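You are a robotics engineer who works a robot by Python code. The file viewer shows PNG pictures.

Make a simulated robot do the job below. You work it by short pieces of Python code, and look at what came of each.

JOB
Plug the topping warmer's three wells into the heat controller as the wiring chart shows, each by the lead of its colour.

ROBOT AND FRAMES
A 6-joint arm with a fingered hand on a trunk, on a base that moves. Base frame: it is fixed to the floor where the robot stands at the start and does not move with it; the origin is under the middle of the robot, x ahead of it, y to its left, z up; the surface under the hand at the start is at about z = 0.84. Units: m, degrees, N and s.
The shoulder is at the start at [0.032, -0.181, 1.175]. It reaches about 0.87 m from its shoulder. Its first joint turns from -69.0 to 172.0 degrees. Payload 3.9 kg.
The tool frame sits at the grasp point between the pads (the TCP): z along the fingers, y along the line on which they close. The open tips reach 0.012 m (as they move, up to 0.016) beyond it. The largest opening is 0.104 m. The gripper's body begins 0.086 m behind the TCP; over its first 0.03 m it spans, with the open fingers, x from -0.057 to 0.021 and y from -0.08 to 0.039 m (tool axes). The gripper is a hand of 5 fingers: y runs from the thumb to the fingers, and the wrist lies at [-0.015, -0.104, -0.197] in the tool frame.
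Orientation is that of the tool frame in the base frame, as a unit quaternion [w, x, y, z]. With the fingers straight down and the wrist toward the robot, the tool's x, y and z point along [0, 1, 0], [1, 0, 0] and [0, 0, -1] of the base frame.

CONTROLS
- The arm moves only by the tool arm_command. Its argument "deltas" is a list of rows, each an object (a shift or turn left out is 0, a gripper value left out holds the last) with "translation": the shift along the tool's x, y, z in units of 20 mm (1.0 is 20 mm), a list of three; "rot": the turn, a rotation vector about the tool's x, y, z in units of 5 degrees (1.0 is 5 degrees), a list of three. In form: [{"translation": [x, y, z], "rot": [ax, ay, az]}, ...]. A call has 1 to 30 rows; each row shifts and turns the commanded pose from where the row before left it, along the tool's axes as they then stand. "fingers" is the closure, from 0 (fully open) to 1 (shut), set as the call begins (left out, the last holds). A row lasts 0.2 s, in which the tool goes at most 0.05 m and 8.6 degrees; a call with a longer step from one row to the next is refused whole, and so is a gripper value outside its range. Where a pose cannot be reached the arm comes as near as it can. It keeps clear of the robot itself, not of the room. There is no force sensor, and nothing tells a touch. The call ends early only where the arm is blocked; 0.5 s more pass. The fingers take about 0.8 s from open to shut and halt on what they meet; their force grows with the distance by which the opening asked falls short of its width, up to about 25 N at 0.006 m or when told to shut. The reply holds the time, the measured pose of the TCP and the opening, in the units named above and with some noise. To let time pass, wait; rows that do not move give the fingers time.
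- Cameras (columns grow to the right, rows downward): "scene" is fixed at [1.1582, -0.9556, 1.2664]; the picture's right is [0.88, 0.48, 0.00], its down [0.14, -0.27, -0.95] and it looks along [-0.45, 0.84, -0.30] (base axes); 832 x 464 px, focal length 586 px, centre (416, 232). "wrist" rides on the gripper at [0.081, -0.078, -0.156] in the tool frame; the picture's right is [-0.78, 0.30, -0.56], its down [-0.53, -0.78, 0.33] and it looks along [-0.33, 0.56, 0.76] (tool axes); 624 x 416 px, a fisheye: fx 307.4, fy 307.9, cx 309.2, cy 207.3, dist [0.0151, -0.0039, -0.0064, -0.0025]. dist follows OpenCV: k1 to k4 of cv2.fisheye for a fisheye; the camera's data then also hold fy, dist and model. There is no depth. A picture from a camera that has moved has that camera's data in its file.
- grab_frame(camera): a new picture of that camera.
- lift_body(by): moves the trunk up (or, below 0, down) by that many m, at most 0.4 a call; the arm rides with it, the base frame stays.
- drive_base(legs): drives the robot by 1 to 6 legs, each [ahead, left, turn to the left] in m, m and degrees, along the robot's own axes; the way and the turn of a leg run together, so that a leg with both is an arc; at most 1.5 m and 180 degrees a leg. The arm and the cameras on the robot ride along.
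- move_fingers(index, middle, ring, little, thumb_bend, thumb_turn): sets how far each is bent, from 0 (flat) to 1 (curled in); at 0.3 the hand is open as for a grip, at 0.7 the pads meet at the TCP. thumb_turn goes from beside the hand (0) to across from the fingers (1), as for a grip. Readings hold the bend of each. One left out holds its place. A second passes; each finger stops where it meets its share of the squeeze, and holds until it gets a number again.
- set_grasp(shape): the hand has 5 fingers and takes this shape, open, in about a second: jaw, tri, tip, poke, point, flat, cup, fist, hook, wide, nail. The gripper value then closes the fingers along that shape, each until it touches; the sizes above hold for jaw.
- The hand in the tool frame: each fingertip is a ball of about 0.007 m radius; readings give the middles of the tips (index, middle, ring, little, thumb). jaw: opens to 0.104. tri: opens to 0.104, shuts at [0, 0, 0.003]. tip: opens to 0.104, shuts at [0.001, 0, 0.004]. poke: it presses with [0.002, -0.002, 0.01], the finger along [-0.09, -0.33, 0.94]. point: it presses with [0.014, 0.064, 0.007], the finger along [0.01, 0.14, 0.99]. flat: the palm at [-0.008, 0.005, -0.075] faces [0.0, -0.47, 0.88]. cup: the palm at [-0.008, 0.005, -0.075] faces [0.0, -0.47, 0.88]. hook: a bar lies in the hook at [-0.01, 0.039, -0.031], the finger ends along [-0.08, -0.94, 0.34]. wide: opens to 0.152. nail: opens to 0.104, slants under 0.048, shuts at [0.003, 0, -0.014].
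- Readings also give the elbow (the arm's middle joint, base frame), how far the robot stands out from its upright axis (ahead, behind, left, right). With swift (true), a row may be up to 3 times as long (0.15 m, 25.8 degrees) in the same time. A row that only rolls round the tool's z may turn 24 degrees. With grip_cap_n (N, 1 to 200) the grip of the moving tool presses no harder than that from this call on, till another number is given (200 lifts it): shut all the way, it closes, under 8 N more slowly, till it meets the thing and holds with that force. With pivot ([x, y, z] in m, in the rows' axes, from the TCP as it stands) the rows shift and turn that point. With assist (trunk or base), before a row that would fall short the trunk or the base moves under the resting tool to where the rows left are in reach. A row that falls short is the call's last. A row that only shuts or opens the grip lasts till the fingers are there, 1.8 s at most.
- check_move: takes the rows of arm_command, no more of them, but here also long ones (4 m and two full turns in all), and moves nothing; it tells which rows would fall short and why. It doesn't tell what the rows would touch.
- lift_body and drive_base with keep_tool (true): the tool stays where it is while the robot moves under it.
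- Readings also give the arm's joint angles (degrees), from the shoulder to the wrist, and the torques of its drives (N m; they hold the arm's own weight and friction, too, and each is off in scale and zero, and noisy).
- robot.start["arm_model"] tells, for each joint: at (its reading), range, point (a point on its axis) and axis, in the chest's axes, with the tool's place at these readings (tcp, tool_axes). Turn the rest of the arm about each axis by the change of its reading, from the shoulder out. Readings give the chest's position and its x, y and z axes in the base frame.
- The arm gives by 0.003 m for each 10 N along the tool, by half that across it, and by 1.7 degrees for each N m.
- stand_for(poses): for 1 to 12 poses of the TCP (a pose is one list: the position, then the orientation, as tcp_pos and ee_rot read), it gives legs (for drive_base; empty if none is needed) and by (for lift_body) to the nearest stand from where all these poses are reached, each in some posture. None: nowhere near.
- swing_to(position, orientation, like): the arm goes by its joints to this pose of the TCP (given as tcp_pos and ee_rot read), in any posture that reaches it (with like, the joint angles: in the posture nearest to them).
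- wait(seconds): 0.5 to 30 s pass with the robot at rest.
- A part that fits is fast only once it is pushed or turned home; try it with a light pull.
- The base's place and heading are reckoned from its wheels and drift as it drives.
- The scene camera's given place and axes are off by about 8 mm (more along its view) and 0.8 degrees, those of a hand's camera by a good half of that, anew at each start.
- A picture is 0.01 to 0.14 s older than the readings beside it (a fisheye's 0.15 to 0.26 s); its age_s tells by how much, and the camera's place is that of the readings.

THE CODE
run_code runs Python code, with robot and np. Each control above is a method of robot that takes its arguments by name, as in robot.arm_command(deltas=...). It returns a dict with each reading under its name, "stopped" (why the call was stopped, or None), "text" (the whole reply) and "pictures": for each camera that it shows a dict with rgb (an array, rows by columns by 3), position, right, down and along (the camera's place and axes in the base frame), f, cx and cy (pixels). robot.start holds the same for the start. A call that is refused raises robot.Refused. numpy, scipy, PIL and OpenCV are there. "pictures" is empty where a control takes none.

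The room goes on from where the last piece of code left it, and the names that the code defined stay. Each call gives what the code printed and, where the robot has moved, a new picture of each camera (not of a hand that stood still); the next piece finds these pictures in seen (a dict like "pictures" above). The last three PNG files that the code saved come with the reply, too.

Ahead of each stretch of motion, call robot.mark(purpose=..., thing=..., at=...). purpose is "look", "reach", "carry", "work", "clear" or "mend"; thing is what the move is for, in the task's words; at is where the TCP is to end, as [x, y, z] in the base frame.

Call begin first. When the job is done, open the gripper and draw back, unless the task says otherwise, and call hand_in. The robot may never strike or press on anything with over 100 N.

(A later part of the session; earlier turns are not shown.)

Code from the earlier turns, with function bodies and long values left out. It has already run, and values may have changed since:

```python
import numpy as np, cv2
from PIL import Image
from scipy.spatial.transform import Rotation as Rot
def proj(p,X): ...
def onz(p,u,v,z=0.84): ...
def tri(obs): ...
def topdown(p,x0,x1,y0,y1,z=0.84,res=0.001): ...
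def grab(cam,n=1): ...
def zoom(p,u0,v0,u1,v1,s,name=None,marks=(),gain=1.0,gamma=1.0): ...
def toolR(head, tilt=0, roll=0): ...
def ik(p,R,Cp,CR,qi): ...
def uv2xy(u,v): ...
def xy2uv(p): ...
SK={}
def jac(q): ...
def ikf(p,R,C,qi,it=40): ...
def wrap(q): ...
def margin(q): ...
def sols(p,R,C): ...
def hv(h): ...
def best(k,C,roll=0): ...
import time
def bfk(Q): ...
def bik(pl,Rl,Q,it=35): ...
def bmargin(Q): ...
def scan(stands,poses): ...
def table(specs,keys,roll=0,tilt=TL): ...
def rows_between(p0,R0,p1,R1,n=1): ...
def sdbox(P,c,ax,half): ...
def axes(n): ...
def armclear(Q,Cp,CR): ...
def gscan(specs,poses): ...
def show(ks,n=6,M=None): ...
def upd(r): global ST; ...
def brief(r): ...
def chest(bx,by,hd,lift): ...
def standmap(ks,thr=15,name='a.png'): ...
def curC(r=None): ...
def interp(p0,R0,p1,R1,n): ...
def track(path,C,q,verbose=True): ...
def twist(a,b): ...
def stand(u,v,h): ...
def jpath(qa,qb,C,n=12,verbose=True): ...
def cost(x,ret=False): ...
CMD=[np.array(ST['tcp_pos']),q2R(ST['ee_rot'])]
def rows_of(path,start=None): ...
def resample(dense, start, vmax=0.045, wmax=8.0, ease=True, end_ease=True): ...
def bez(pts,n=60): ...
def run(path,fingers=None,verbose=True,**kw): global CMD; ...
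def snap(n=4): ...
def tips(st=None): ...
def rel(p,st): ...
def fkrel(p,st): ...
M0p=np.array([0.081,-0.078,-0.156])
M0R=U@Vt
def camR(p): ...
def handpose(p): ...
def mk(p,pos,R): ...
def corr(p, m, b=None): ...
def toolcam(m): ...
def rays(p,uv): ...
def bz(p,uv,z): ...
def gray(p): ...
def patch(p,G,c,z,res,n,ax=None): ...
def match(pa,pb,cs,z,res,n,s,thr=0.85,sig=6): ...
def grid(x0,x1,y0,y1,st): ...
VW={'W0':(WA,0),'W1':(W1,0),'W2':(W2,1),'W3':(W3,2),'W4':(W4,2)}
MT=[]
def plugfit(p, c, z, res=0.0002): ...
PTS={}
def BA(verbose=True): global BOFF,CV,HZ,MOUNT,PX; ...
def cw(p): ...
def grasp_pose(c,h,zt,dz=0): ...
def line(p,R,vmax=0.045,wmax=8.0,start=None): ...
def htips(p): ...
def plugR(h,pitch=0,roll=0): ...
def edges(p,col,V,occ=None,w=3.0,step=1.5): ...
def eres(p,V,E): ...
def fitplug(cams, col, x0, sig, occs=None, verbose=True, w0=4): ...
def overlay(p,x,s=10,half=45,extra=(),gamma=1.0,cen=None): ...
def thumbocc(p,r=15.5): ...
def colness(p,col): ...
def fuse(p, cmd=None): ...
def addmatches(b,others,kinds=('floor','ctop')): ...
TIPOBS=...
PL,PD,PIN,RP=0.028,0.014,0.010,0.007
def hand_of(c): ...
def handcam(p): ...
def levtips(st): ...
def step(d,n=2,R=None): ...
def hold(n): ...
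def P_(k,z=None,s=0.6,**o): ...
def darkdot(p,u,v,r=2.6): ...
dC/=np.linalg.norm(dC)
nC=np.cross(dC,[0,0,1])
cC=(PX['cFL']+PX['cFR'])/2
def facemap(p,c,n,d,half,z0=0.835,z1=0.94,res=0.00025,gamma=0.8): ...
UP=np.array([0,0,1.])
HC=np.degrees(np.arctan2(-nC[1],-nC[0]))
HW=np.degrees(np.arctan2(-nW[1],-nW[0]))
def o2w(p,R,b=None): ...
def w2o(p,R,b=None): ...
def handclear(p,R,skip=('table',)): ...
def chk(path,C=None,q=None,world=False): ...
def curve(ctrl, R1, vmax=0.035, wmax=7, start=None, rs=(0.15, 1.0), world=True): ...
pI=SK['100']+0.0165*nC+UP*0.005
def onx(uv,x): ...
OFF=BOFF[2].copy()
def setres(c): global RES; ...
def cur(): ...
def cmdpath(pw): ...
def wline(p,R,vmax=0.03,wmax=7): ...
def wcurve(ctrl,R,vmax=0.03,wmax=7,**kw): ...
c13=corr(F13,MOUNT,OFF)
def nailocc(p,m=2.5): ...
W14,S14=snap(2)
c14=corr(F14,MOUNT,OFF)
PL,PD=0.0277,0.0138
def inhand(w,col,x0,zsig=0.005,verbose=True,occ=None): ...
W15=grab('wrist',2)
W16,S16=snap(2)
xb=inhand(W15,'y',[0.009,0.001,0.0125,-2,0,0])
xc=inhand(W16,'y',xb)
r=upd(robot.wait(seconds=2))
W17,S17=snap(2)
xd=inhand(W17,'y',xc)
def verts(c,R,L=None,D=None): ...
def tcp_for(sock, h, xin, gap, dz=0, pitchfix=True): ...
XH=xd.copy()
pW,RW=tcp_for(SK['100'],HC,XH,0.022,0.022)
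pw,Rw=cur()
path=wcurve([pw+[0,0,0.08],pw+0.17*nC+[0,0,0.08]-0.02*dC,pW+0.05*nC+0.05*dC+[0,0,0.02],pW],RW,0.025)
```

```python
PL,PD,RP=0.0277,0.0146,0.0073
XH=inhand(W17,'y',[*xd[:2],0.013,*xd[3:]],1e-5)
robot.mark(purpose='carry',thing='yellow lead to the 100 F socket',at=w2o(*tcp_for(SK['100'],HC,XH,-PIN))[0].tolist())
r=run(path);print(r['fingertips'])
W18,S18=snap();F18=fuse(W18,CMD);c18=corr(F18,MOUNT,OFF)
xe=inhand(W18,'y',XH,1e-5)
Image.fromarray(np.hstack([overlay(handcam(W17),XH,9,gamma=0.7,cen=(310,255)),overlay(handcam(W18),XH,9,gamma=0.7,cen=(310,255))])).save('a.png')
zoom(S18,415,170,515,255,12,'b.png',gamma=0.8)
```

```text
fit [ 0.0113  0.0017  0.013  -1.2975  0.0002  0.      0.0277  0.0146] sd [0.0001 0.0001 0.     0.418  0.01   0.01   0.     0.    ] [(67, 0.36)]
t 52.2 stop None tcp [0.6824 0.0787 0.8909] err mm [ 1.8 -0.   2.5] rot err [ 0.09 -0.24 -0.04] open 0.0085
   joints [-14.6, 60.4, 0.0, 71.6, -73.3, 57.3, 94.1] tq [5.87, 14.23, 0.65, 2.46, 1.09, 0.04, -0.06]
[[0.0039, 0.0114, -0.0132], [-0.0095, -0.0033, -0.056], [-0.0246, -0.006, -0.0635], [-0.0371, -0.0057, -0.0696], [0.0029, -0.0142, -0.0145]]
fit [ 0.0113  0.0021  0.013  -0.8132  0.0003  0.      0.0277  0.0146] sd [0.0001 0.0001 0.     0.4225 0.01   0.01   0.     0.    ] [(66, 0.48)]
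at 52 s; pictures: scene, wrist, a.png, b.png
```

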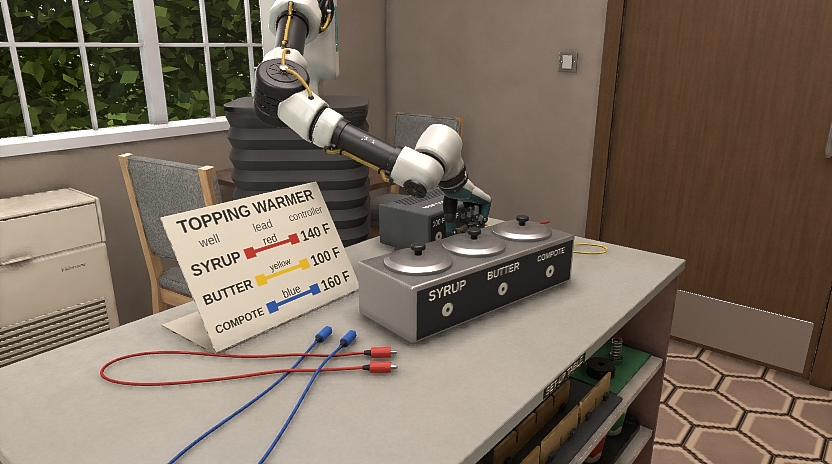

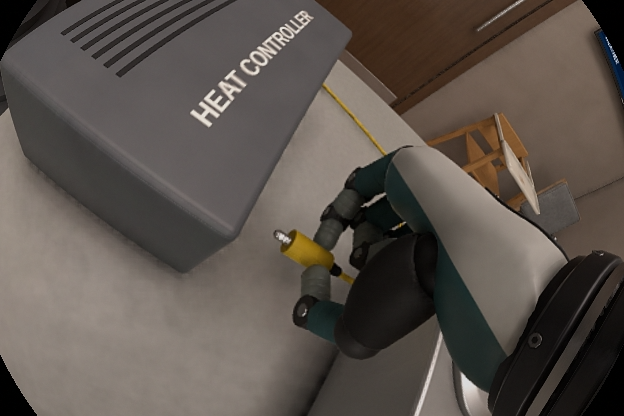

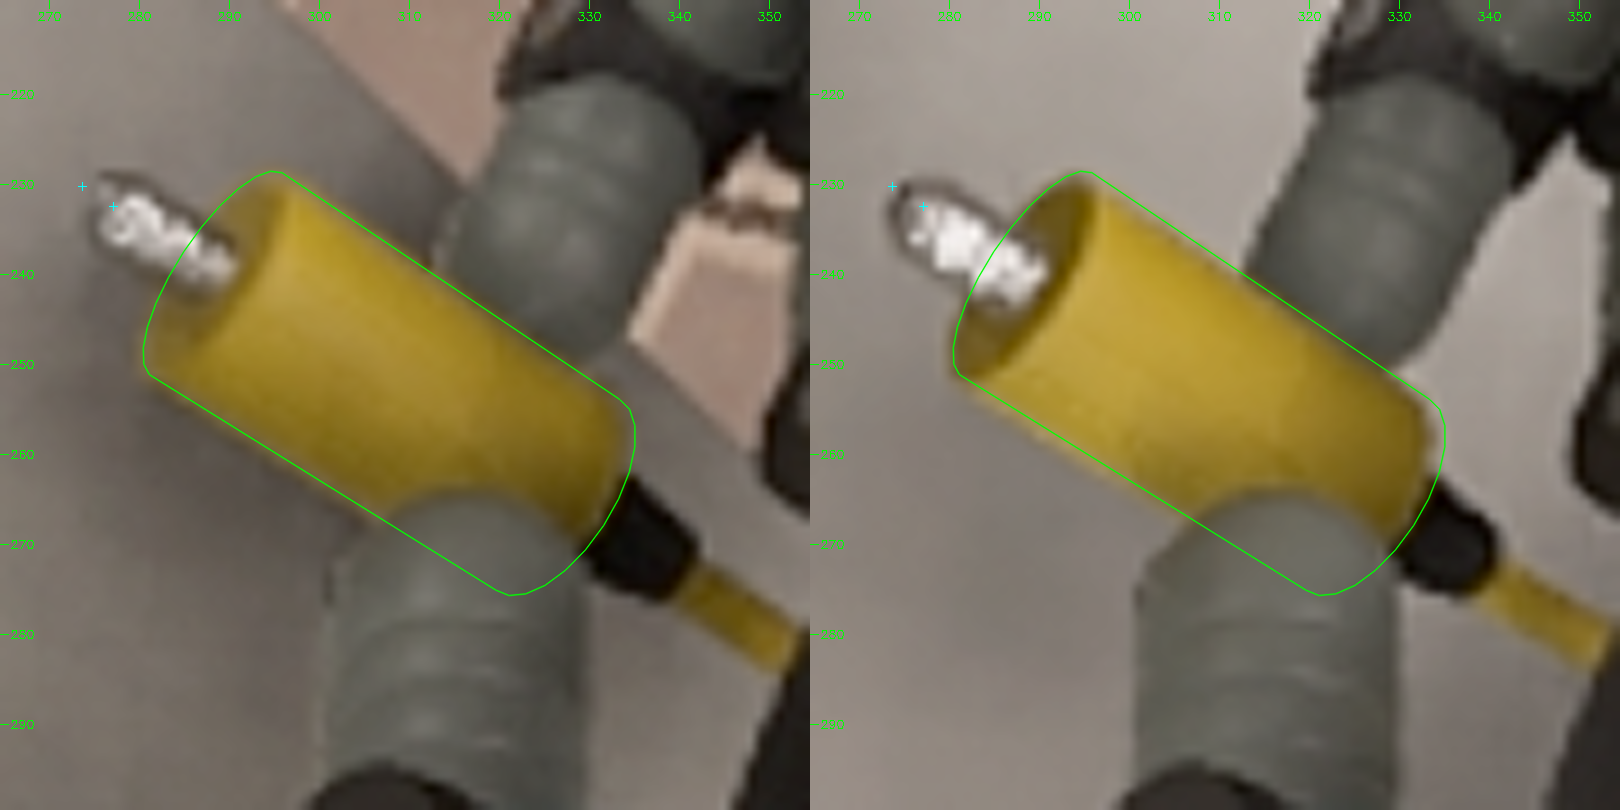

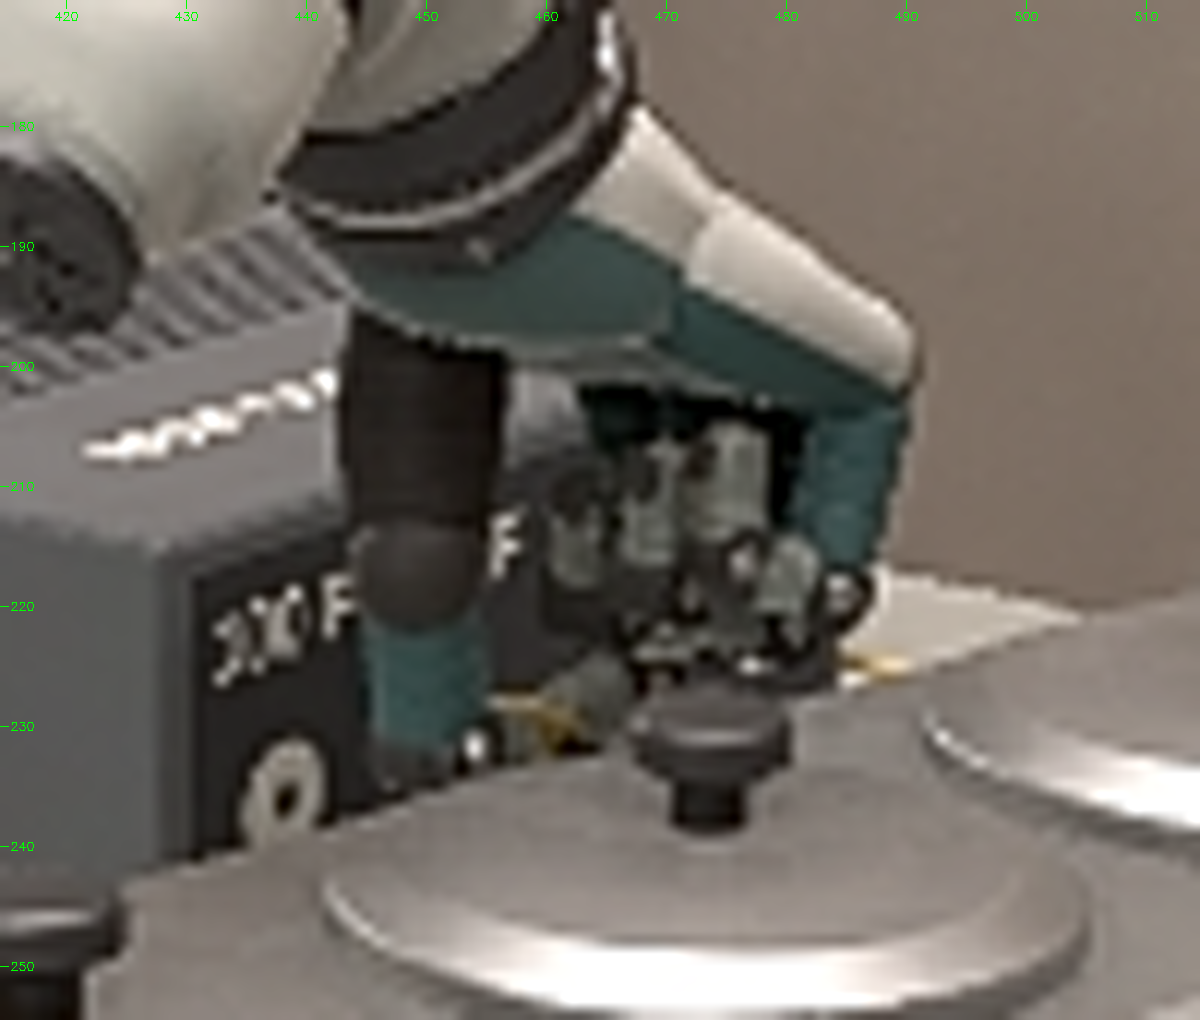

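```python
def ctgrid():
    return [(cC-a*nC+b*dC)[:2] for a in(0.036,) for b in np.arange(-0.07,0.071,0.01)]+[(cC-a*nC+b*dC)[:2] for a in(0.074,0.084,0.094,0.104,0.114) for b in(-0.076,0.076)]
def addct(b,others,res=0.0004,n=20,s=16):
    for a in others:
        cb=CV[b] if b in CV else corr(VW[b][0],MOUNT,BOFF[VW[b][1]])
        mm=match(CV[a],cb,ctgrid(),HZ[1],res,n,s,0.8,10)
        if len(mm)>=3: MT.append((a,b,'ctop',mm));print(a,b,len(mm),np.median(mm[:,4:6],0),mm[:,4:6].std(0))
VW['W18']=(F18,2);addct('W18',['W9','W0','W2'])
t=time.time();BA(False);print(time.time()-t);OFF=BOFF[2].copy();ZT=HZ[0];print(np.degrees(MOUNT[:3]),MOUNT[3:],HZ,OFF)
setres(CV['W18']);print({k:PX['h'+k] for k in('100','120','140','160')},hand_of(CV['W18'])[0])
Image.fromarray(np.hstack([topdown(CV[k],0.47,0.70,0.05,0.30,HZ[1],0.00035) for k in('W9','W18')])).save('td.png')
for w in(W14,W15,W17,W18): inhand(w,'y',[*XH[:2],0.013,*XH[3:]],0.005)
xe=fitplug([handcam(W18)],'y',[*XH[:6],PL,PD],[.01,.01,1e-5,5,10,.01,1e-5,1e-5],[nailocc(W18)])
xe=fitplug([handcam(W17)],'y',[*XH[:6],PL,PD],[.01,.01,1e-5,5,10,.01,1e-5,1e-5],[nailocc(W18)])
xe=fitplug([handcam(W15)],'y',[*XH[:6],PL,PD],[.01,.01,1e-5,5,10,.01,1e-5,1e-5],[nailocc(W18)])
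```

```text
W9 W18 16 [0.0027 0.0033] [0.0019 0.0003]
W0 W18 12 [0.0027 0.0034] [0.0001 0.0001]
W2 W18 11 [0.0027 0.0035] [0.0001 0.0002]
62.965503454208374
[0.1901 0.7123 0.1902] [ 0.0023 -0.0003  0.0048] [0.8405 0.9307] [0.0031 0.0086 0.0054]
RES [ 1.7  5.6 -1.9] rot [ 0.08 -0.23  0.06]
{'100': array([0.6332, 0.1025, 0.8842]), '120': array([0.6427, 0.1497, 0.8848]), '140': array([0.652 , 0.198 , 0.8837]), '160': array([0.6611, 0.2471, 0.8825])} [0.6851 0.0929 0.8865]
fit [ 0.0108  0.006   0.014  -2.4014  0.0003  0.      0.0277  0.0146] sd [0.0003 0.0003 0.0005 0.4385 0.01   0.01   0.     0.    ] [(69, 0.31)]
fit [ 0.0121  0.0026  0.0153 -1.9126  0.0002  0.      0.0277  0.0146] sd [0.0003 0.0003 0.0006 0.4457 0.01   0.01   0.     0.    ] [(66, 0.36)]
fit [ 0.0122  0.0024  0.0141 -1.3027  0.0003  0.      0.0277  0.0146] sd [0.0003 0.0003 0.0006 0.4228 0.01   0.01   0.     0.    ] [(66, 0.37)]
fit [ 0.0117  0.0022  0.0131 -0.6377  0.0003  0.      0.0277  0.0146] sd [0.0003 0.0003 0.0006 0.4403 0.01   0.01   0.     0.    ] [(66, 0.46)]
fit [0.0116 0.0022 0.013  1.8855 4.4071 0.     0.0277 0.0146] sd [0.0001 0.0001 0.     1.5872 2.6154 0.01   0.     0.    ] [(64, 0.4)]
fit [0.0116 0.0018 0.013  2.3312 5.7421 0.     0.0277 0.0146] sd [0.0001 0.0001 0.     1.2063 1.9036 0.01   0.     0.    ] [(63, 0.3)]
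fit [ 0.0109  0.0012  0.013  -0.7572  1.3521  0.      0.0277  0.0146] sd [0.0001 0.0001 0.     1.8855 3.1367 0.01   0.     0.    ] [(65, 0.47)]
at 52 s; pictures: td.png
```

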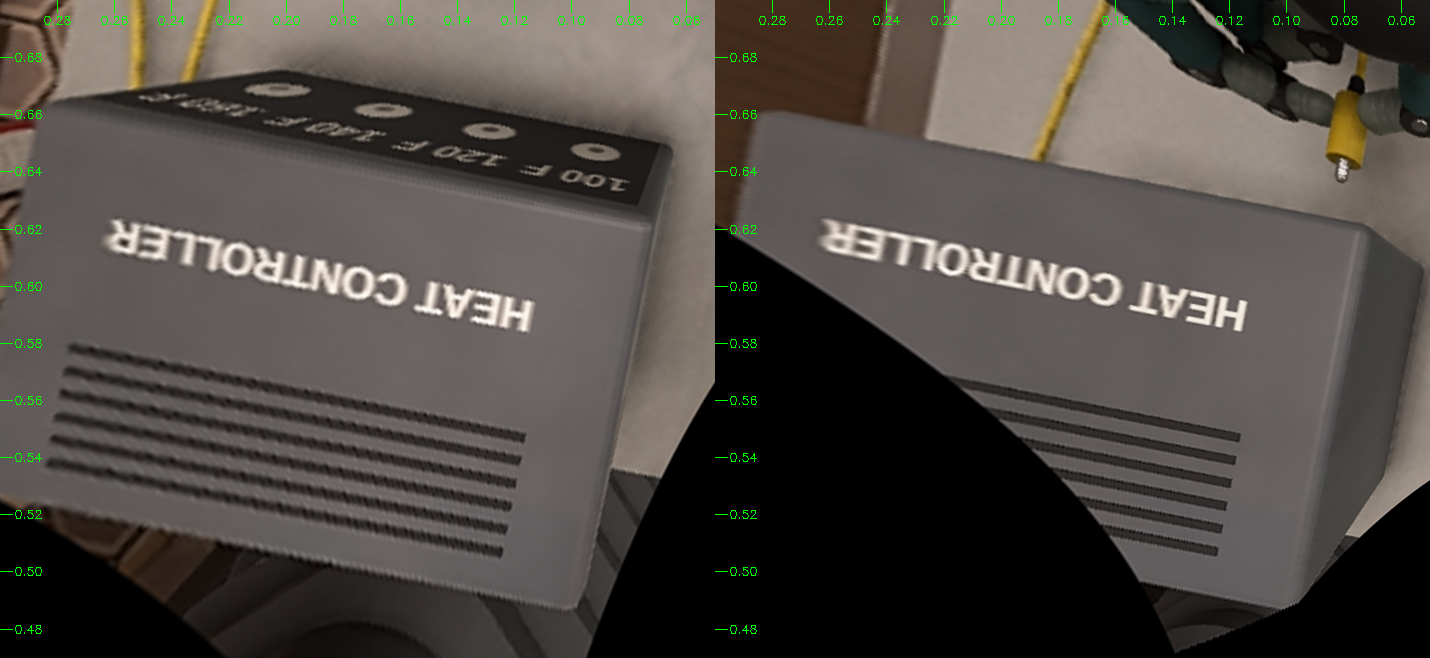

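```python
EXTRA=[]   # (point keys, function of those points and heights)
def BA(verbose=True,iters=8,prune=True):
    global MOUNT,BOFF,HZ,CV,PX,COV,PIDX
    names=list(VW);ns=max(s for _,s in VW.values())+1;pn=list(PTS)
    o1=6;o2=o1+3*ns;o3=o2+2;o4=o3+6*len(names);N=o4+3*len(pn);x=np.zeros(N)
    x[:6]=MOUNT;x[o1:o1+BOFF.size]=BOFF.ravel()[:3*ns];x[o2:o2+2]=HZ
    base={n:(CV[n] if n in CV else corr(VW[n][0],MOUNT,x[o1+3*VW[n][1]:o1+3*VW[n][1]+3])) for n in names};bR={n:camR(base[n]) for n in names}
    ci={n:np.arange(o3+6*i,o3+6*i+6) for i,n in enumerate(names)};pi={k:np.arange(o4+3*j,o4+3*j+3) for j,k in enumerate(pn)}
    cam=lambda n,d:mk(base[n],base[n]['position']+d[3:],Rot.from_rotvec(d[:3]).as_matrix()@bR[n])
    hzv=lambda nm,h:{'floor':0,'table':h[0],'ctop':h[1]}[nm];hi=np.arange(o2,o2+2)
    for k in pn:
        ob=PTS[k]['obs'];z=PTS[k].get('z')
        x[pi[k]]=PX[k] if k in PX else (onz(base[ob[0][0]],*ob[0][1],hzv(z[0],HZ)+z[1]) if z else tri([(base[v],*uv) for v,uv,s in ob])[0])
    B=[]
    B.append(('prior',np.arange(o3),lambda v:np.r_[v[:3]/np.radians(0.4),v[3:6]/0.003,v[o1:o1+3]/1e-4,v[o1+3:o2]/0.1,(v[o2]-0.84)/0.005,(v[o2+1]-0.93)/0.01],False))
    TX=np.array([t[0] for t in TIPOBS]);TU=np.array([t[1] for t in TIPOBS]);TS=np.array([t[2] for t in TIPOBS])[:,None]
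    B.append(('tips',np.arange(6),lambda v:((proj(toolcam(v),TX)-TU)/TS).ravel(),True))
    for n in names:
        p,s=VW[n]
        if p.get('model')=='fisheye':
            def f(v,n=n,p=p):
                q=corr(p,v[:6],v[6:9]);c=cam(n,v[9:]);dR=camR(c)@camR(q).T;arm=camR(q)@M0R.T@M0p
                return np.r_[Rot.from_matrix(dR).as_rotvec()/np.radians(0.12),((c['position']-dR@arm)-(q['position']-arm))/[0.0015,0.0015,0.001]]
            B.append(('v'+n,np.r_[np.arange(6),np.arange(o1+3*s,o1+3*s+3),ci[n]],f,True))
        else:
            def f(v,n=n,p=p):
                c=cam(n,v);return np.r_[Rot.from_matrix(camR(c)@camR(p).T).as_rotvec()/np.radians(0.6),(c['position']-p['position'])/0.008]
            B.append(('v'+n,ci[n],f,False))
    for i,(a,b,nm,mm) in enumerate(MT):
        B.append(('m%d'%i,np.r_[ci[a],ci[b],hi],lambda v,a=a,b=b,nm=nm,mm=mm:((proj(cam(b,v[6:12]),bz(cam(a,v[:6]),mm[:,:2],hzv(nm,v[12:])))-mm[:,2:4])/0.4).ravel(),True))
    for k in pn:
        for vn,uv,s in PTS[k]['obs']: B.append((k+':'+vn,np.r_[ci[vn],pi[k]],lambda v,vn=vn,uv=uv,s=s:(proj(cam(vn,v[:6]),v[6:])-uv)/s,True))
        z=PTS[k].get('z')
        if z: B.append((k+':z',np.r_[pi[k],hi],lambda v,z=z:np.array([(v[2]-hzv(z[0],v[3:])-z[1])/0.0005]),True))
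    for ks,fn in EXTRA: B.append(('x'+ks[0],np.r_[np.concatenate([pi[k] for k in ks]),hi],lambda v,fn=fn:fn(v[:-2].reshape(-1,3),v[-2:]),False))
    for it in range(iters):
        H=np.zeros((N,N));g=np.zeros(N);tot=0
        for nm,ix,f,rob in B:
            v=x[ix];r=f(v);J=np.empty((len(r),len(ix)))
            for j in range(len(ix)):
                v2=v.copy();v2[j]+=1e-6;J[:,j]=(f(v2)-r)/1e-6
            w=1/(1+(r/(4 if it<2 else 2.2))**2) if rob else np.ones(len(r))
            if rob and it==0: w=np.sqrt(w)
            H[np.ix_(ix,ix)]+=J.T@(J*w[:,None]);g[ix]+=J.T@(w*r)
        d=-np.linalg.solve(H+1e-3*np.eye(N),g);x+=d
        if np.abs(d).max()<2e-5:break
    COV=np.linalg.inv(H+1e-3*np.eye(N));sd=np.sqrt(np.diag(COV));PIDX=(ci,pi)
    MOUNT=x[:6];BOFF=x[o1:o2].reshape(-1,3);HZ=x[o2:o2+2];CV={n:cam(n,x[ci[n]]) for n in names};PX={k:x[pi[k]] for k in pn}
    R={nm:f(x[ix]) for nm,ix,f,rob in B}
    if prune:
        for i,(a,b,nm,mm) in enumerate(MT):
            ok=np.linalg.norm(R['m%d'%i].reshape(-1,2),axis=1)<6
            if ok.sum()>=2: MT[i]=(a,b,nm,mm[ok])
    if verbose:
        print('it',it,'mount deg',np.degrees(x[:3]).round(2),'mm',(x[3:6]*1000).round(1),'sd',(sd[3:6]*1000).round(1),'heights',HZ,sd[hi]);print('base',(BOFF*[1000,1000,57.3]).round(1).tolist())
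        for n in names[-int(verbose) if verbose>1 else 0:]:
            if VW[n][0].get('model'): print(n,(R['v'+n][:3]*0.12).round(2),(R['v'+n][3:]*[1.5,1.5,1]).round(1),end=' | ')
        print();print('large:',{k:round(float(np.abs(v).max() if k[0]!='m' else np.median(np.abs(v))),1) for k,v in R.items() if (np.abs(v).max()>2.5 if k[0]!='m' else np.median(np.abs(v))>1)})
EXTRA.append((['h100','h120','h140','h160'],lambda P,h:np.r_[np.diff(P,2,axis=0).ravel(),np.diff(P[:,2])]/0.0001))
t=time.time();BA(iters=12);BA();print(time.time()-t);print({k:PX['h'+k] for k in('100','120','140','160')},np.linalg.norm(PX['h100']-PX['h160']))
OFF=BOFF[2].copy();ZT=HZ[0];setres(CV['W18']);print(hand_of(CV['W18'])[0])
```

```text
it 5 mount deg [0.26 0.69 0.09] mm [ 1.4 -0.1  5.3] sd [0.7 0.7 1. ] heights [0.8408 0.9351] [0.0011 0.001 ]
base [[0.0, -0.0, -0.0], [1.3, -0.3, -0.0], [2.7, 10.5, 0.5]]
W0 [ 0.03 -0.06 -0.  ] [-0.1  0.6 -0.6] | W1 [ 0.02 -0.02 -0.01] [ 0.4 -0.9  0.7] | W2 [-0.01  0.01 -0.  ] [ 0.  -0.   0.7] | W3 [-0.06  0.    0.11] [ 0.4  0.4 -0.3] | W4 [-0.   -0.03 -0.08] [-1.6 -0.7  0.1] | W5 [ 0.08 -0.06 -0.08] [ 0.4  0.4 -0.8] | W6 [-0.03  0.   -0.08] [-0.3 -0.1  0.7] | W9 [-0.1   0.06  0.11] [ 1.5  0.1 -0.2] | W10 [-0.   -0.08  0.01] [ 0.7 -0.1 -0.1] | W11 [ 0.09 -0.01 -0.01] [-0.  -0.2  0.3] | W18 [-0.03  0.03  0.03] [-1.1  0.2 -0.3] | 
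large: {'cFR:W0': 2.9}
it 5 mount deg [0.26 0.7  0.09] mm [ 1.4 -0.1  5.3] sd [0.7 0.7 1. ] heights [0.8409 0.9351] [0.0011 0.001 ]
base [[0.0, -0.0, -0.0], [1.3, -0.3, -0.0], [2.7, 10.5, 0.5]]
W0 [ 0.03 -0.03 -0.  ] [-0.1  0.5 -0.5] | W1 [ 0.03 -0.03 -0.01] [ 0.5 -0.9  0.5] | W2 [ 0.    0.01 -0.  ] [ 0.  -0.   0.7] | W3 [-0.05  0.    0.11] [ 0.4  0.4 -0.3] | W4 [-0.01 -0.03 -0.07] [-1.6 -0.7  0.1] | W5 [ 0.08 -0.06 -0.08] [ 0.4  0.4 -0.8] | W6 [-0.03  0.01 -0.08] [-0.3 -0.1  0.7] | W9 [-0.08  0.05  0.1 ] [ 1.4  0.1 -0.2] | W10 [-0.01 -0.08  0.  ] [ 0.6 -0.2 -0.1] | W11 [ 0.09 -0.01 -0.01] [-0.1 -0.2  0.3] | W18 [-0.02  0.03  0.03] [-1.1  0.2 -0.4] | 
large: {'cFR:W0': 3.0}
2.8684370517730713
{'100': array([0.628 , 0.1008, 0.8805]), '120': array([0.6371, 0.1497, 0.8805]), '140': array([0.6462, 0.1986, 0.8805]), '160': array([0.6554, 0.2476, 0.8805])} 0.14926901220506406
RES [-0.2  1.   0.9] rot [ 0.13 -0.18  0.07]
[0.6825 0.0901 0.8894]
at 52 s; pictures: none, as the robot has not moved
```

```python
def wire(p,x,s=14,half=40,cen=(305,252),gamma=0.7,draw=True):
    R=plugR(*x[3:6]);u0,v0=int(cen[0]-half),int(cen[1]-half*0.8);o=zoom(p,u0,v0,u0+2*half,v0+int(1.6*half),s,gamma=gamma)
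    a=np.radians(np.arange(0,361,10));circ=lambda xx,r:np.c_[np.full(len(a),xx),r*np.cos(a),r*np.sin(a)]@R.T+x[:3]
    def pl(uv,c): cv2.polylines(o,[((uv-[u0,v0]+0.5)*s*8).astype(np.int32)],True,c,1,cv2.LINE_AA,3)
    hull=lambda X:cv2.convexHull(proj(p,X).astype(np.float32))[:,0]
    if draw:
        pl(hull(np.r_[circ(-PL/2,PD/2),circ(PL/2,PD/2)]),(0,255,0));pl(proj(p,circ(PL/2,PD/2)),(0,255,0))
        pl(hull(np.concatenate([circ(PL/2,0.0025)]+[circ(PL/2+PIN-0.0025+0.0025*np.sin(t),0.0025*np.cos(t)) for t in np.linspace(0,1.57,5)])),(0,255,255))
        pl(proj(p,circ(-PL/2-0.009,0.0028)),(255,0,255))
    return o
x14=inhand(W14,'y',[0.0104,0.0055,0.0135,-2,0,0],1e-5)
xa=inhand(W18,'y',[*XH[:2],0.013,-1,0,0],1e-5);xb=inhand(W18,'y',[*XH[:2],0.0135,2,4.5,0],1e-5)
x15=inhand(W15,'y',[*XH[:2],0.0135,-2,0,0],1e-5)
Image.fromarray(np.vstack([np.hstack([wire(handcam(W14),x14,11,cen=(305,258)),wire(handcam(W15),x15,11)]),np.hstack([wire(handcam(W18),xa,11),wire(handcam(W18),xb,11)])])).save('a.png')
```

```text
fit [ 0.01    0.0057  0.0135 -2.3088  0.0001  0.      0.0277  0.0146] sd [0.0001 0.0001 0.     0.435  0.01   0.01   0.     0.    ] [(69, 0.32)]
fit [ 0.0111  0.0021  0.013  -0.6299  0.0001 -0.      0.0277  0.0146] sd [0.0001 0.0001 0.     0.422  0.01   0.01   0.     0.    ] [(66, 0.47)]
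fit [ 0.0113  0.0024  0.0135  1.8718  4.5    -0.      0.0277  0.0146] sd [0.0001 0.0001 0.     0.4275 0.01   0.01   0.     0.    ] [(63, 0.42)]
fit [ 0.0107  0.0014  0.0135 -1.4999  0.     -0.      0.0277  0.0146] sd [0.0001 0.0001 0.     0.4397 0.01   0.01   0.     0.    ] [(66, 0.4)]
at 52 s; pictures: a.png
```

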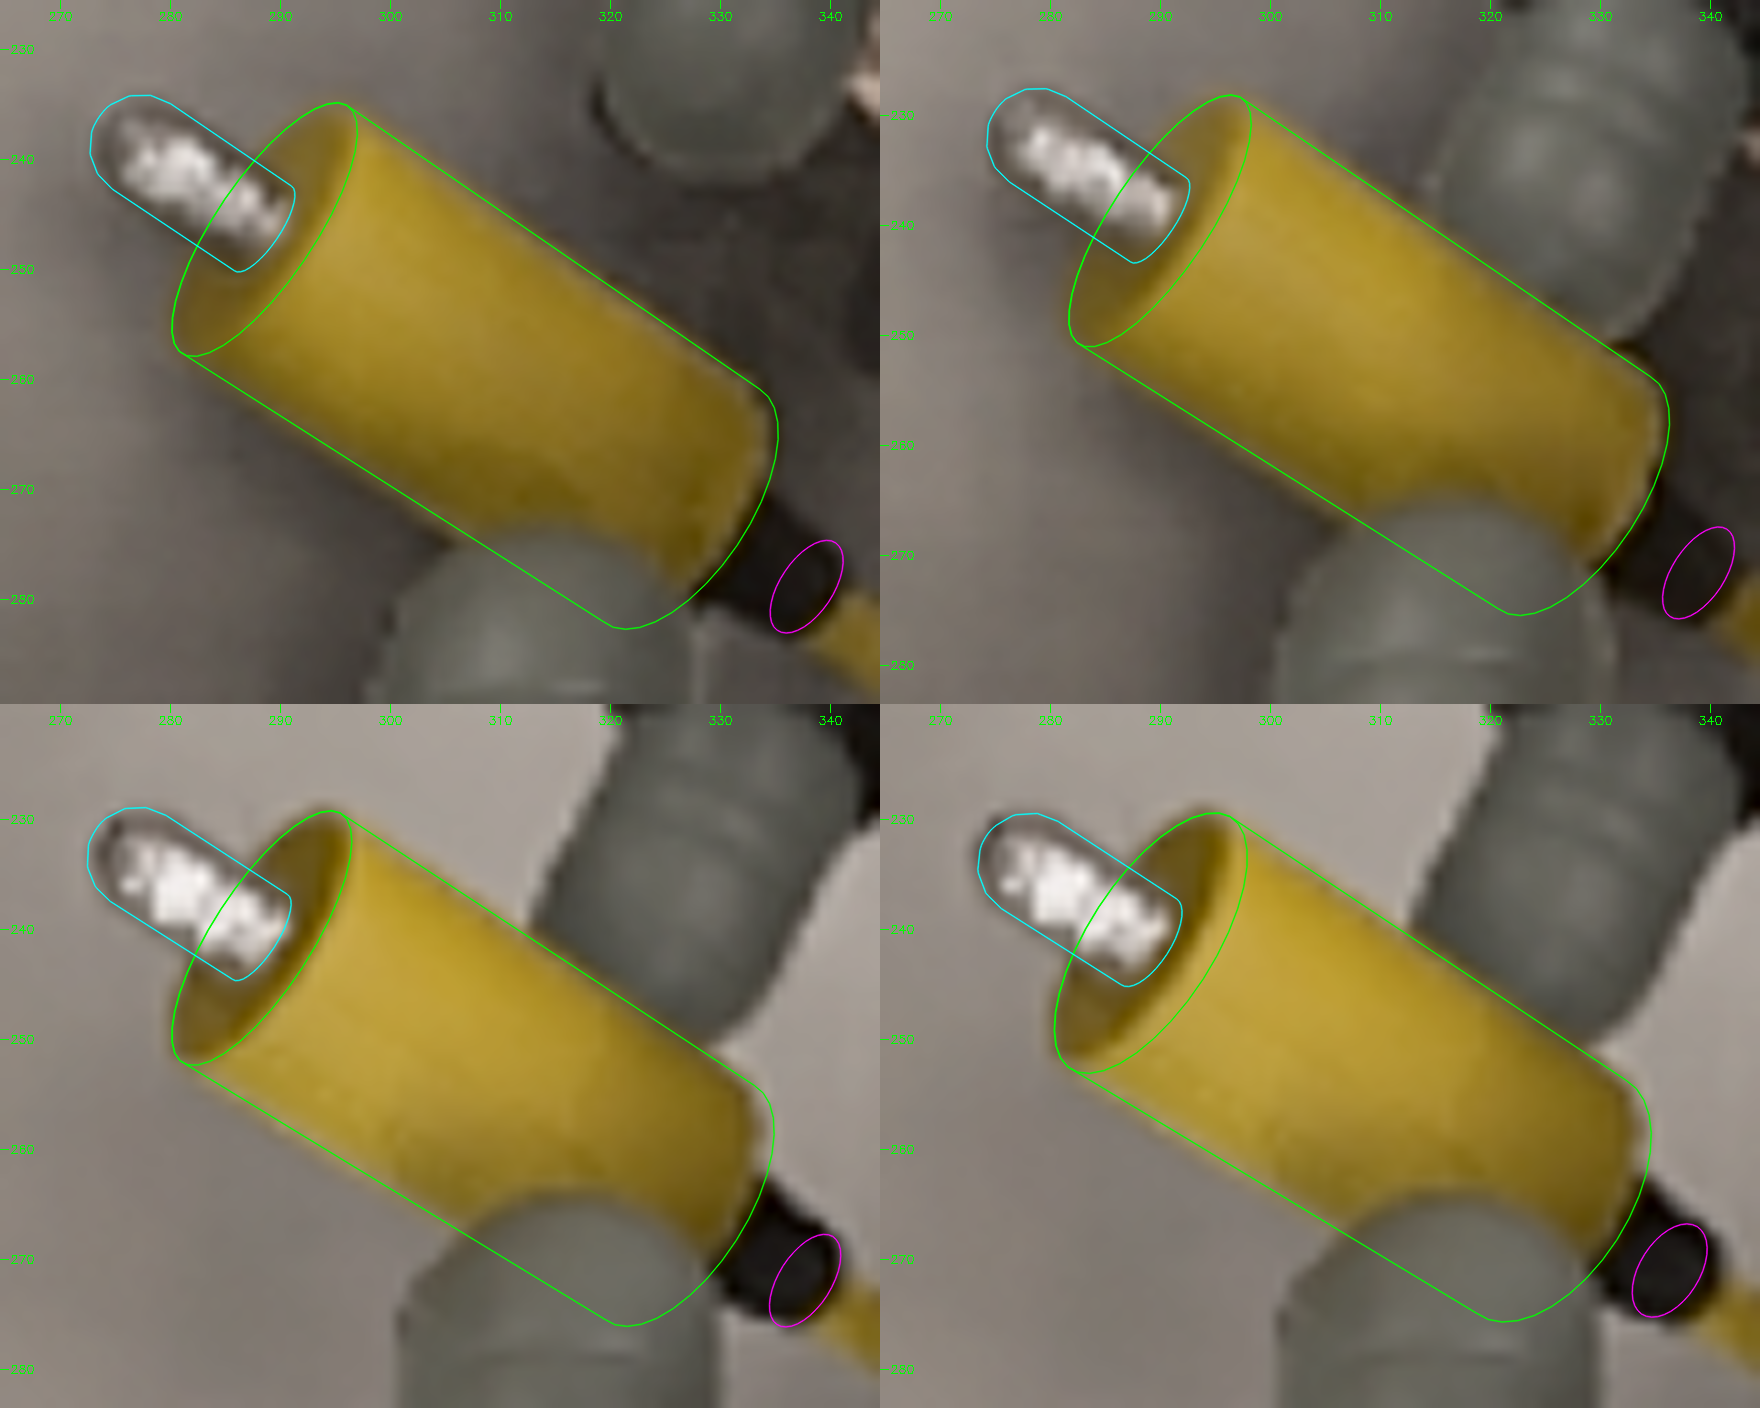

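```python
XH=np.array([0.0111,0.0021,0.013,-0.2,0,0,PL,PD])
for k in('100','120','140','160'): SK[k]=PX['h'+k].copy()
d=SK['160']-SK['100'];dC=d/np.linalg.norm(d);dC[2]=0;nC=np.cross(dC,UP);HC=np.degrees(np.arctan2(-nC[1],-nC[0]));print(HC)
def tipof(c,xin):
    hp,hR=hand_of(c);RL=hR@toolR(0,0).T;ax=RL@plugR(xin[3],xin[4])[:,0];return hp+RL@xin[:3]+ax*(PL/2+PIN),ax
def aim(c,xin,k):
    t,ax=tipof(c,xin);h=HC if k[0]=='1' else HW;e=t-SK[k];a=hv(h);l=np.cross(UP,a)
    print('tip: in %.1f left %.1f up %.1f mm; yaw %.1f pitch %.1f'%(1000*e@a,1000*e@l,1000*e[2],np.degrees(np.arcsin(ax@l)),np.degrees(np.arcsin(ax[2]))));return e
aim(CV['W18'],XH,'100')
p1,R1=tcp_for(SK['100'],HC,XH,0.003)
path=wcurve([p1+0.012*nC,p1],R1,0.012);chk(path);r=run(path)
VN=18
def look(ct=('W9','W18'),stand=2,n=3,floor=()):
    global VN,OFF,ZT
    VN+=1;nm='W%d'%VN;w=grab('wrist',n);w['st']=ST;VW[nm]=(fuse(w,CMD if w.get('usecmd',True) else None),stand)
    if ct: addct(nm,ct)
    if floor: addmatches(nm,floor,('floor',))
    BA(2,iters=5);OFF=BOFF[stand].copy();ZT=HZ[0]
    for k in SK:
        if 'h'+k in PX: SK[k]=PX['h'+k].copy()
    return nm,CV[nm]
nm,c=look();setres(c);e=aim(c,XH,'100')
Image.fromarray(wire(handcam(c),XH,10,50,cen=(315,255))).save('a.png')
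```

```text
169.42669940797165
tip: in -20.6 left 3.5 up 21.8 mm; yaw 1.2 pitch -0.2
n 5 margin 45 arm 0.050 ik 0.0000 hand 0.017 ctrl #10 at row 4 end [-16.  57.  72. -76.  55.  95.]
t 53.7 stop None tcp [0.6638 0.0845 0.8682] err mm [-0.1 -0.3  1.6] rot err [ 0.09 -0.24  0.09] open 0.0085
   joints [-17.7, 58.4, 0.0, 73.6, -74.2, 53.4, 94.4] tq [5.32, 12.82, 0.94, 2.01, 1.11, 0.02, -0.03]
W9 W19 12 [0.0004 0.001 ] [0.0002 0.0003]
W18 W19 11 [0.0005 0.001 ] [0.     0.0003]
it 4 mount deg [0.27 0.69 0.08] mm [ 1.4 -0.1  5.4] sd [0.6 0.7 0.9] heights [0.8409 0.9352] [0.0011 0.001 ]
base [[0.0, -0.0, -0.0], [1.2, -0.4, -0.0], [2.6, 10.5, 0.5]]
W18 [-0.01  0.04  0.04] [-1.   0.3 -0.3] | W19 [-0.02 -0.01 -0.02] [-0.2  0.  -0.5] | 
large: {'cFR:W0': 2.9}
RES [-0.4  0.4  0.3] rot [ 0.08 -0.29  0.1 ]
tip: in -2.8 left 0.7 up -0.9 mm; yaw 0.1 pitch -0.3
at 54 s; pictures: scene, wrist, a.png
```

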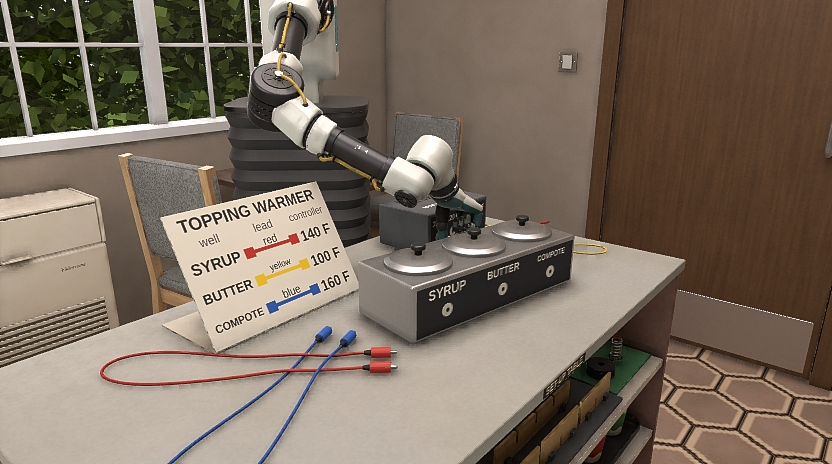

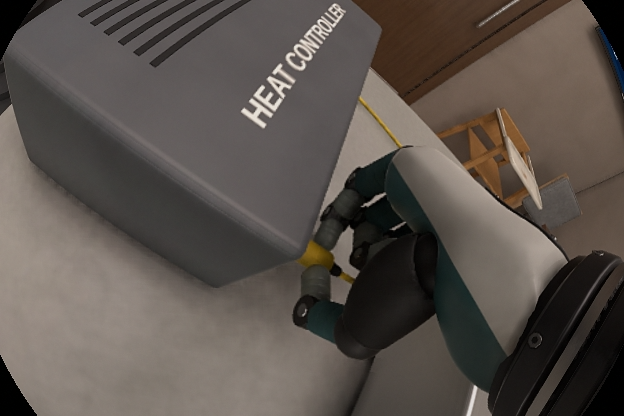

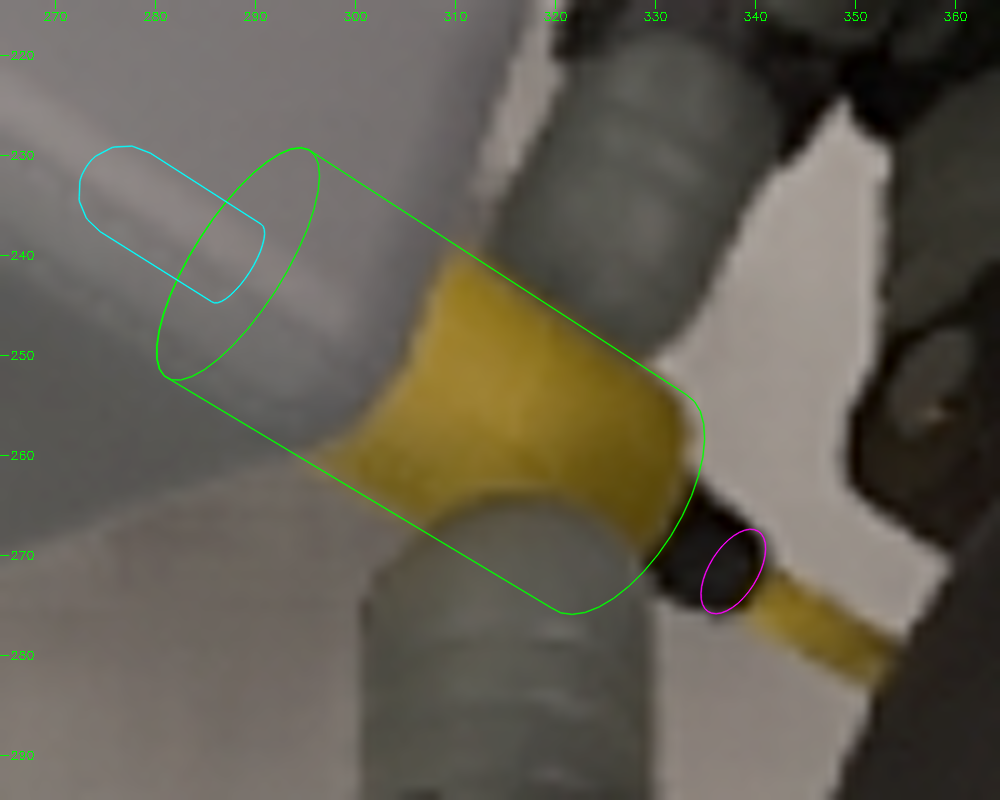

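```python
def advance(e,h,to,n=3,lateral=True,**kw):
    a=hv(h);ax=e@a;lat=-(e-ax*a) if lateral else np.zeros(3);p0,R0=cur()
    pts=([p0+lat+a*0.0005] if lateral else [])+[p0+lat+a*(to-ax)*(i+1)/n for i in range(n)]
    return run(cmdpath([(p,R0) for p in pts]),**kw)
robot.mark(purpose='work',thing='yellow plug into the 100 F socket',at=w2o(*tcp_for(SK['100'],HC,XH,-PIN))[0].tolist())
r=advance(e,HC,0.0045);print(r['fingertips'])
cprev=c;nm,c=look();print('lag',((hand_of(c)[0]-cur()[0])@hv(HC)*1000).round(1));e=aim(c,XH,'100')
Image.fromarray(np.hstack([wire(handcam(cprev),XH,9,45,cen=(325,255)),wire(handcam(c),XH,9,45,cen=(325,255))])).save('a.png')
```

```text
t 54.9 stop None tcp [0.6582 0.0871 0.8687] err mm [1.3 0.2 1.2] rot err [ 0.09 -0.24  0.09] open 0.0085
   joints [-19.7, 59.3, 0.0, 75.5, -73.3, 51.8, 95.1] tq [3.35, 12.46, 0.77, 3.0, 0.96, 0.47, 0.17]
[[0.0039, 0.0114, -0.0132], [-0.0095, -0.0033, -0.056], [-0.0246, -0.006, -0.0635], [-0.0371, -0.0057, -0.0696], [0.0029, -0.0142, -0.0145]]
W9 W20 14 [-0.0002  0.0006] [0.     0.0001]
W18 W20 13 [-0.0002  0.0006] [0.     0.0001]
it 4 mount deg [0.27 0.69 0.09] mm [ 1.4 -0.1  5.4] sd [0.6 0.7 0.9] heights [0.8409 0.9353] [0.0011 0.001 ]
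base [[0.0, -0.0, 0.0], [1.2, -0.4, -0.0], [2.6, 10.4, 0.5]]
W19 [-0.03 -0.01 -0.02] [-0.2  0.1 -0.5] | W20 [ 0.06 -0.   -0.02] [ 0.2 -0.3 -0.1] | 
large: {'cFR:W0': 2.9}
lag -1.1
tip: in 3.3 left 0.1 up 0.0 mm; yaw 0.0 pitch -0.2
at 55 s; pictures: scene, wrist, a.png
```

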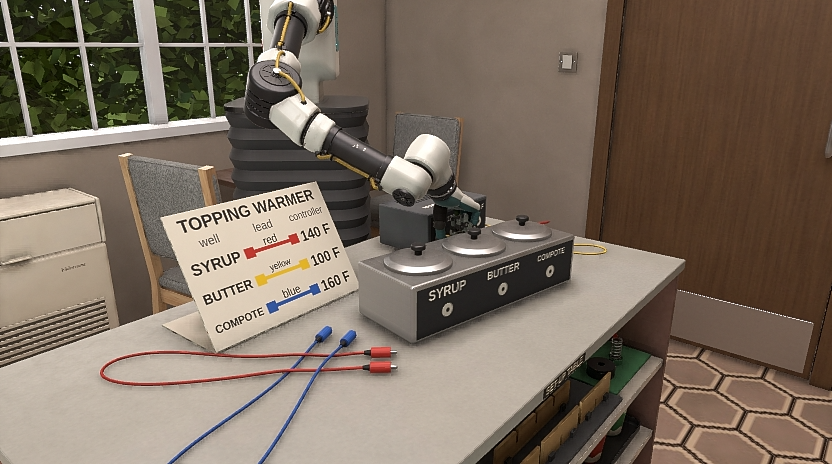

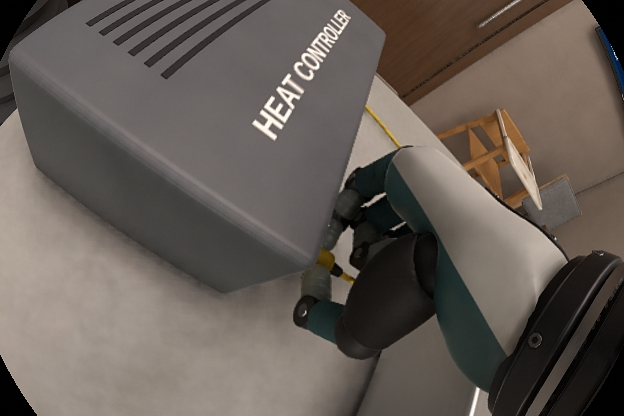

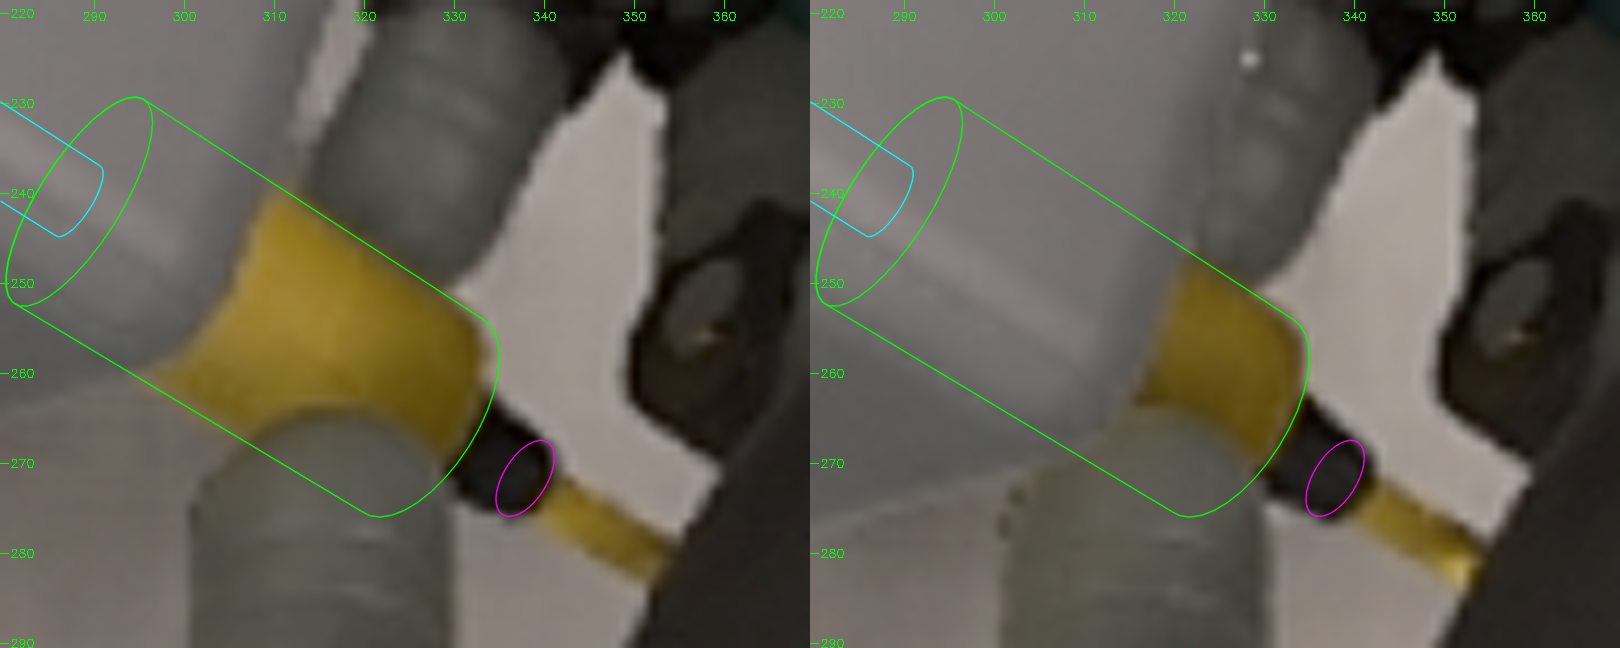

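```python
def push(d,h,n=2,**kw):
    p0,R0=cur();return run(cmdpath([(p0,R0)]*kw.pop('pre',0)+[(p0+hv(h)*d*(i+1)/n,R0) for i in range(n)]),**kw)
r=push(0.003,HC,pre=1,fingers=1.0,grip_cap_n=12);print(r['fingertips'])
cprev=c;nm,c=look();print('lag',((hand_of(c)[0]-cur()[0])@hv(HC)*1000).round(1));e=aim(c,XH,'100')
Image.fromarray(np.hstack([wire(handcam(cprev),XH,9,45,cen=(325,255)),wire(handcam(c),XH,9,45,cen=(325,255))])).save('a.png')
```

```text
t 55.7 stop None tcp [0.6554 0.0858 0.8686] err mm [ 1.5 -1.7  1.1] rot err [ 0.1  -0.12  0.09] open 0.0072
   joints [-20.1, 59.4, 0.0, 75.8, -73.2, 51.5, 95.1] tq [1.9, 11.58, 0.6, 3.55, 0.98, 0.82, 0.15]
[[0.0041, 0.0091, -0.0134], [-0.0088, -0.0027, -0.0581], [-0.0249, -0.0047, -0.0656], [-0.0359, -0.0064, -0.0696], [0.0029, -0.0142, -0.0145]]
W9 W21 14 [-0.0018  0.0014] [0.0019 0.0006]
W18 W21 13 [-0.0018  0.0015] [0.0001 0.0004]
it 4 mount deg [0.26 0.7  0.11] mm [ 1.4 -0.   5.5] sd [0.6 0.7 0.9] heights [0.8409 0.9353] [0.0011 0.001 ]
base [[0.0, -0.0, 0.0], [1.3, -0.5, -0.0], [3.0, 10.1, 0.5]]
W20 [ 0.07 -0.   -0.01] [-0.1 -0.2 -0. ] | W21 [-0.05  0.02 -0.04] [ 1.6 -0.4 -0.5] | 
large: {'cFR:W0': 2.9}
lag -3.0
tip: in 4.1 left 0.7 up -0.4 mm; yaw 0.1 pitch -0.1
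at 56 s; pictures: scene, wrist, a.png
```

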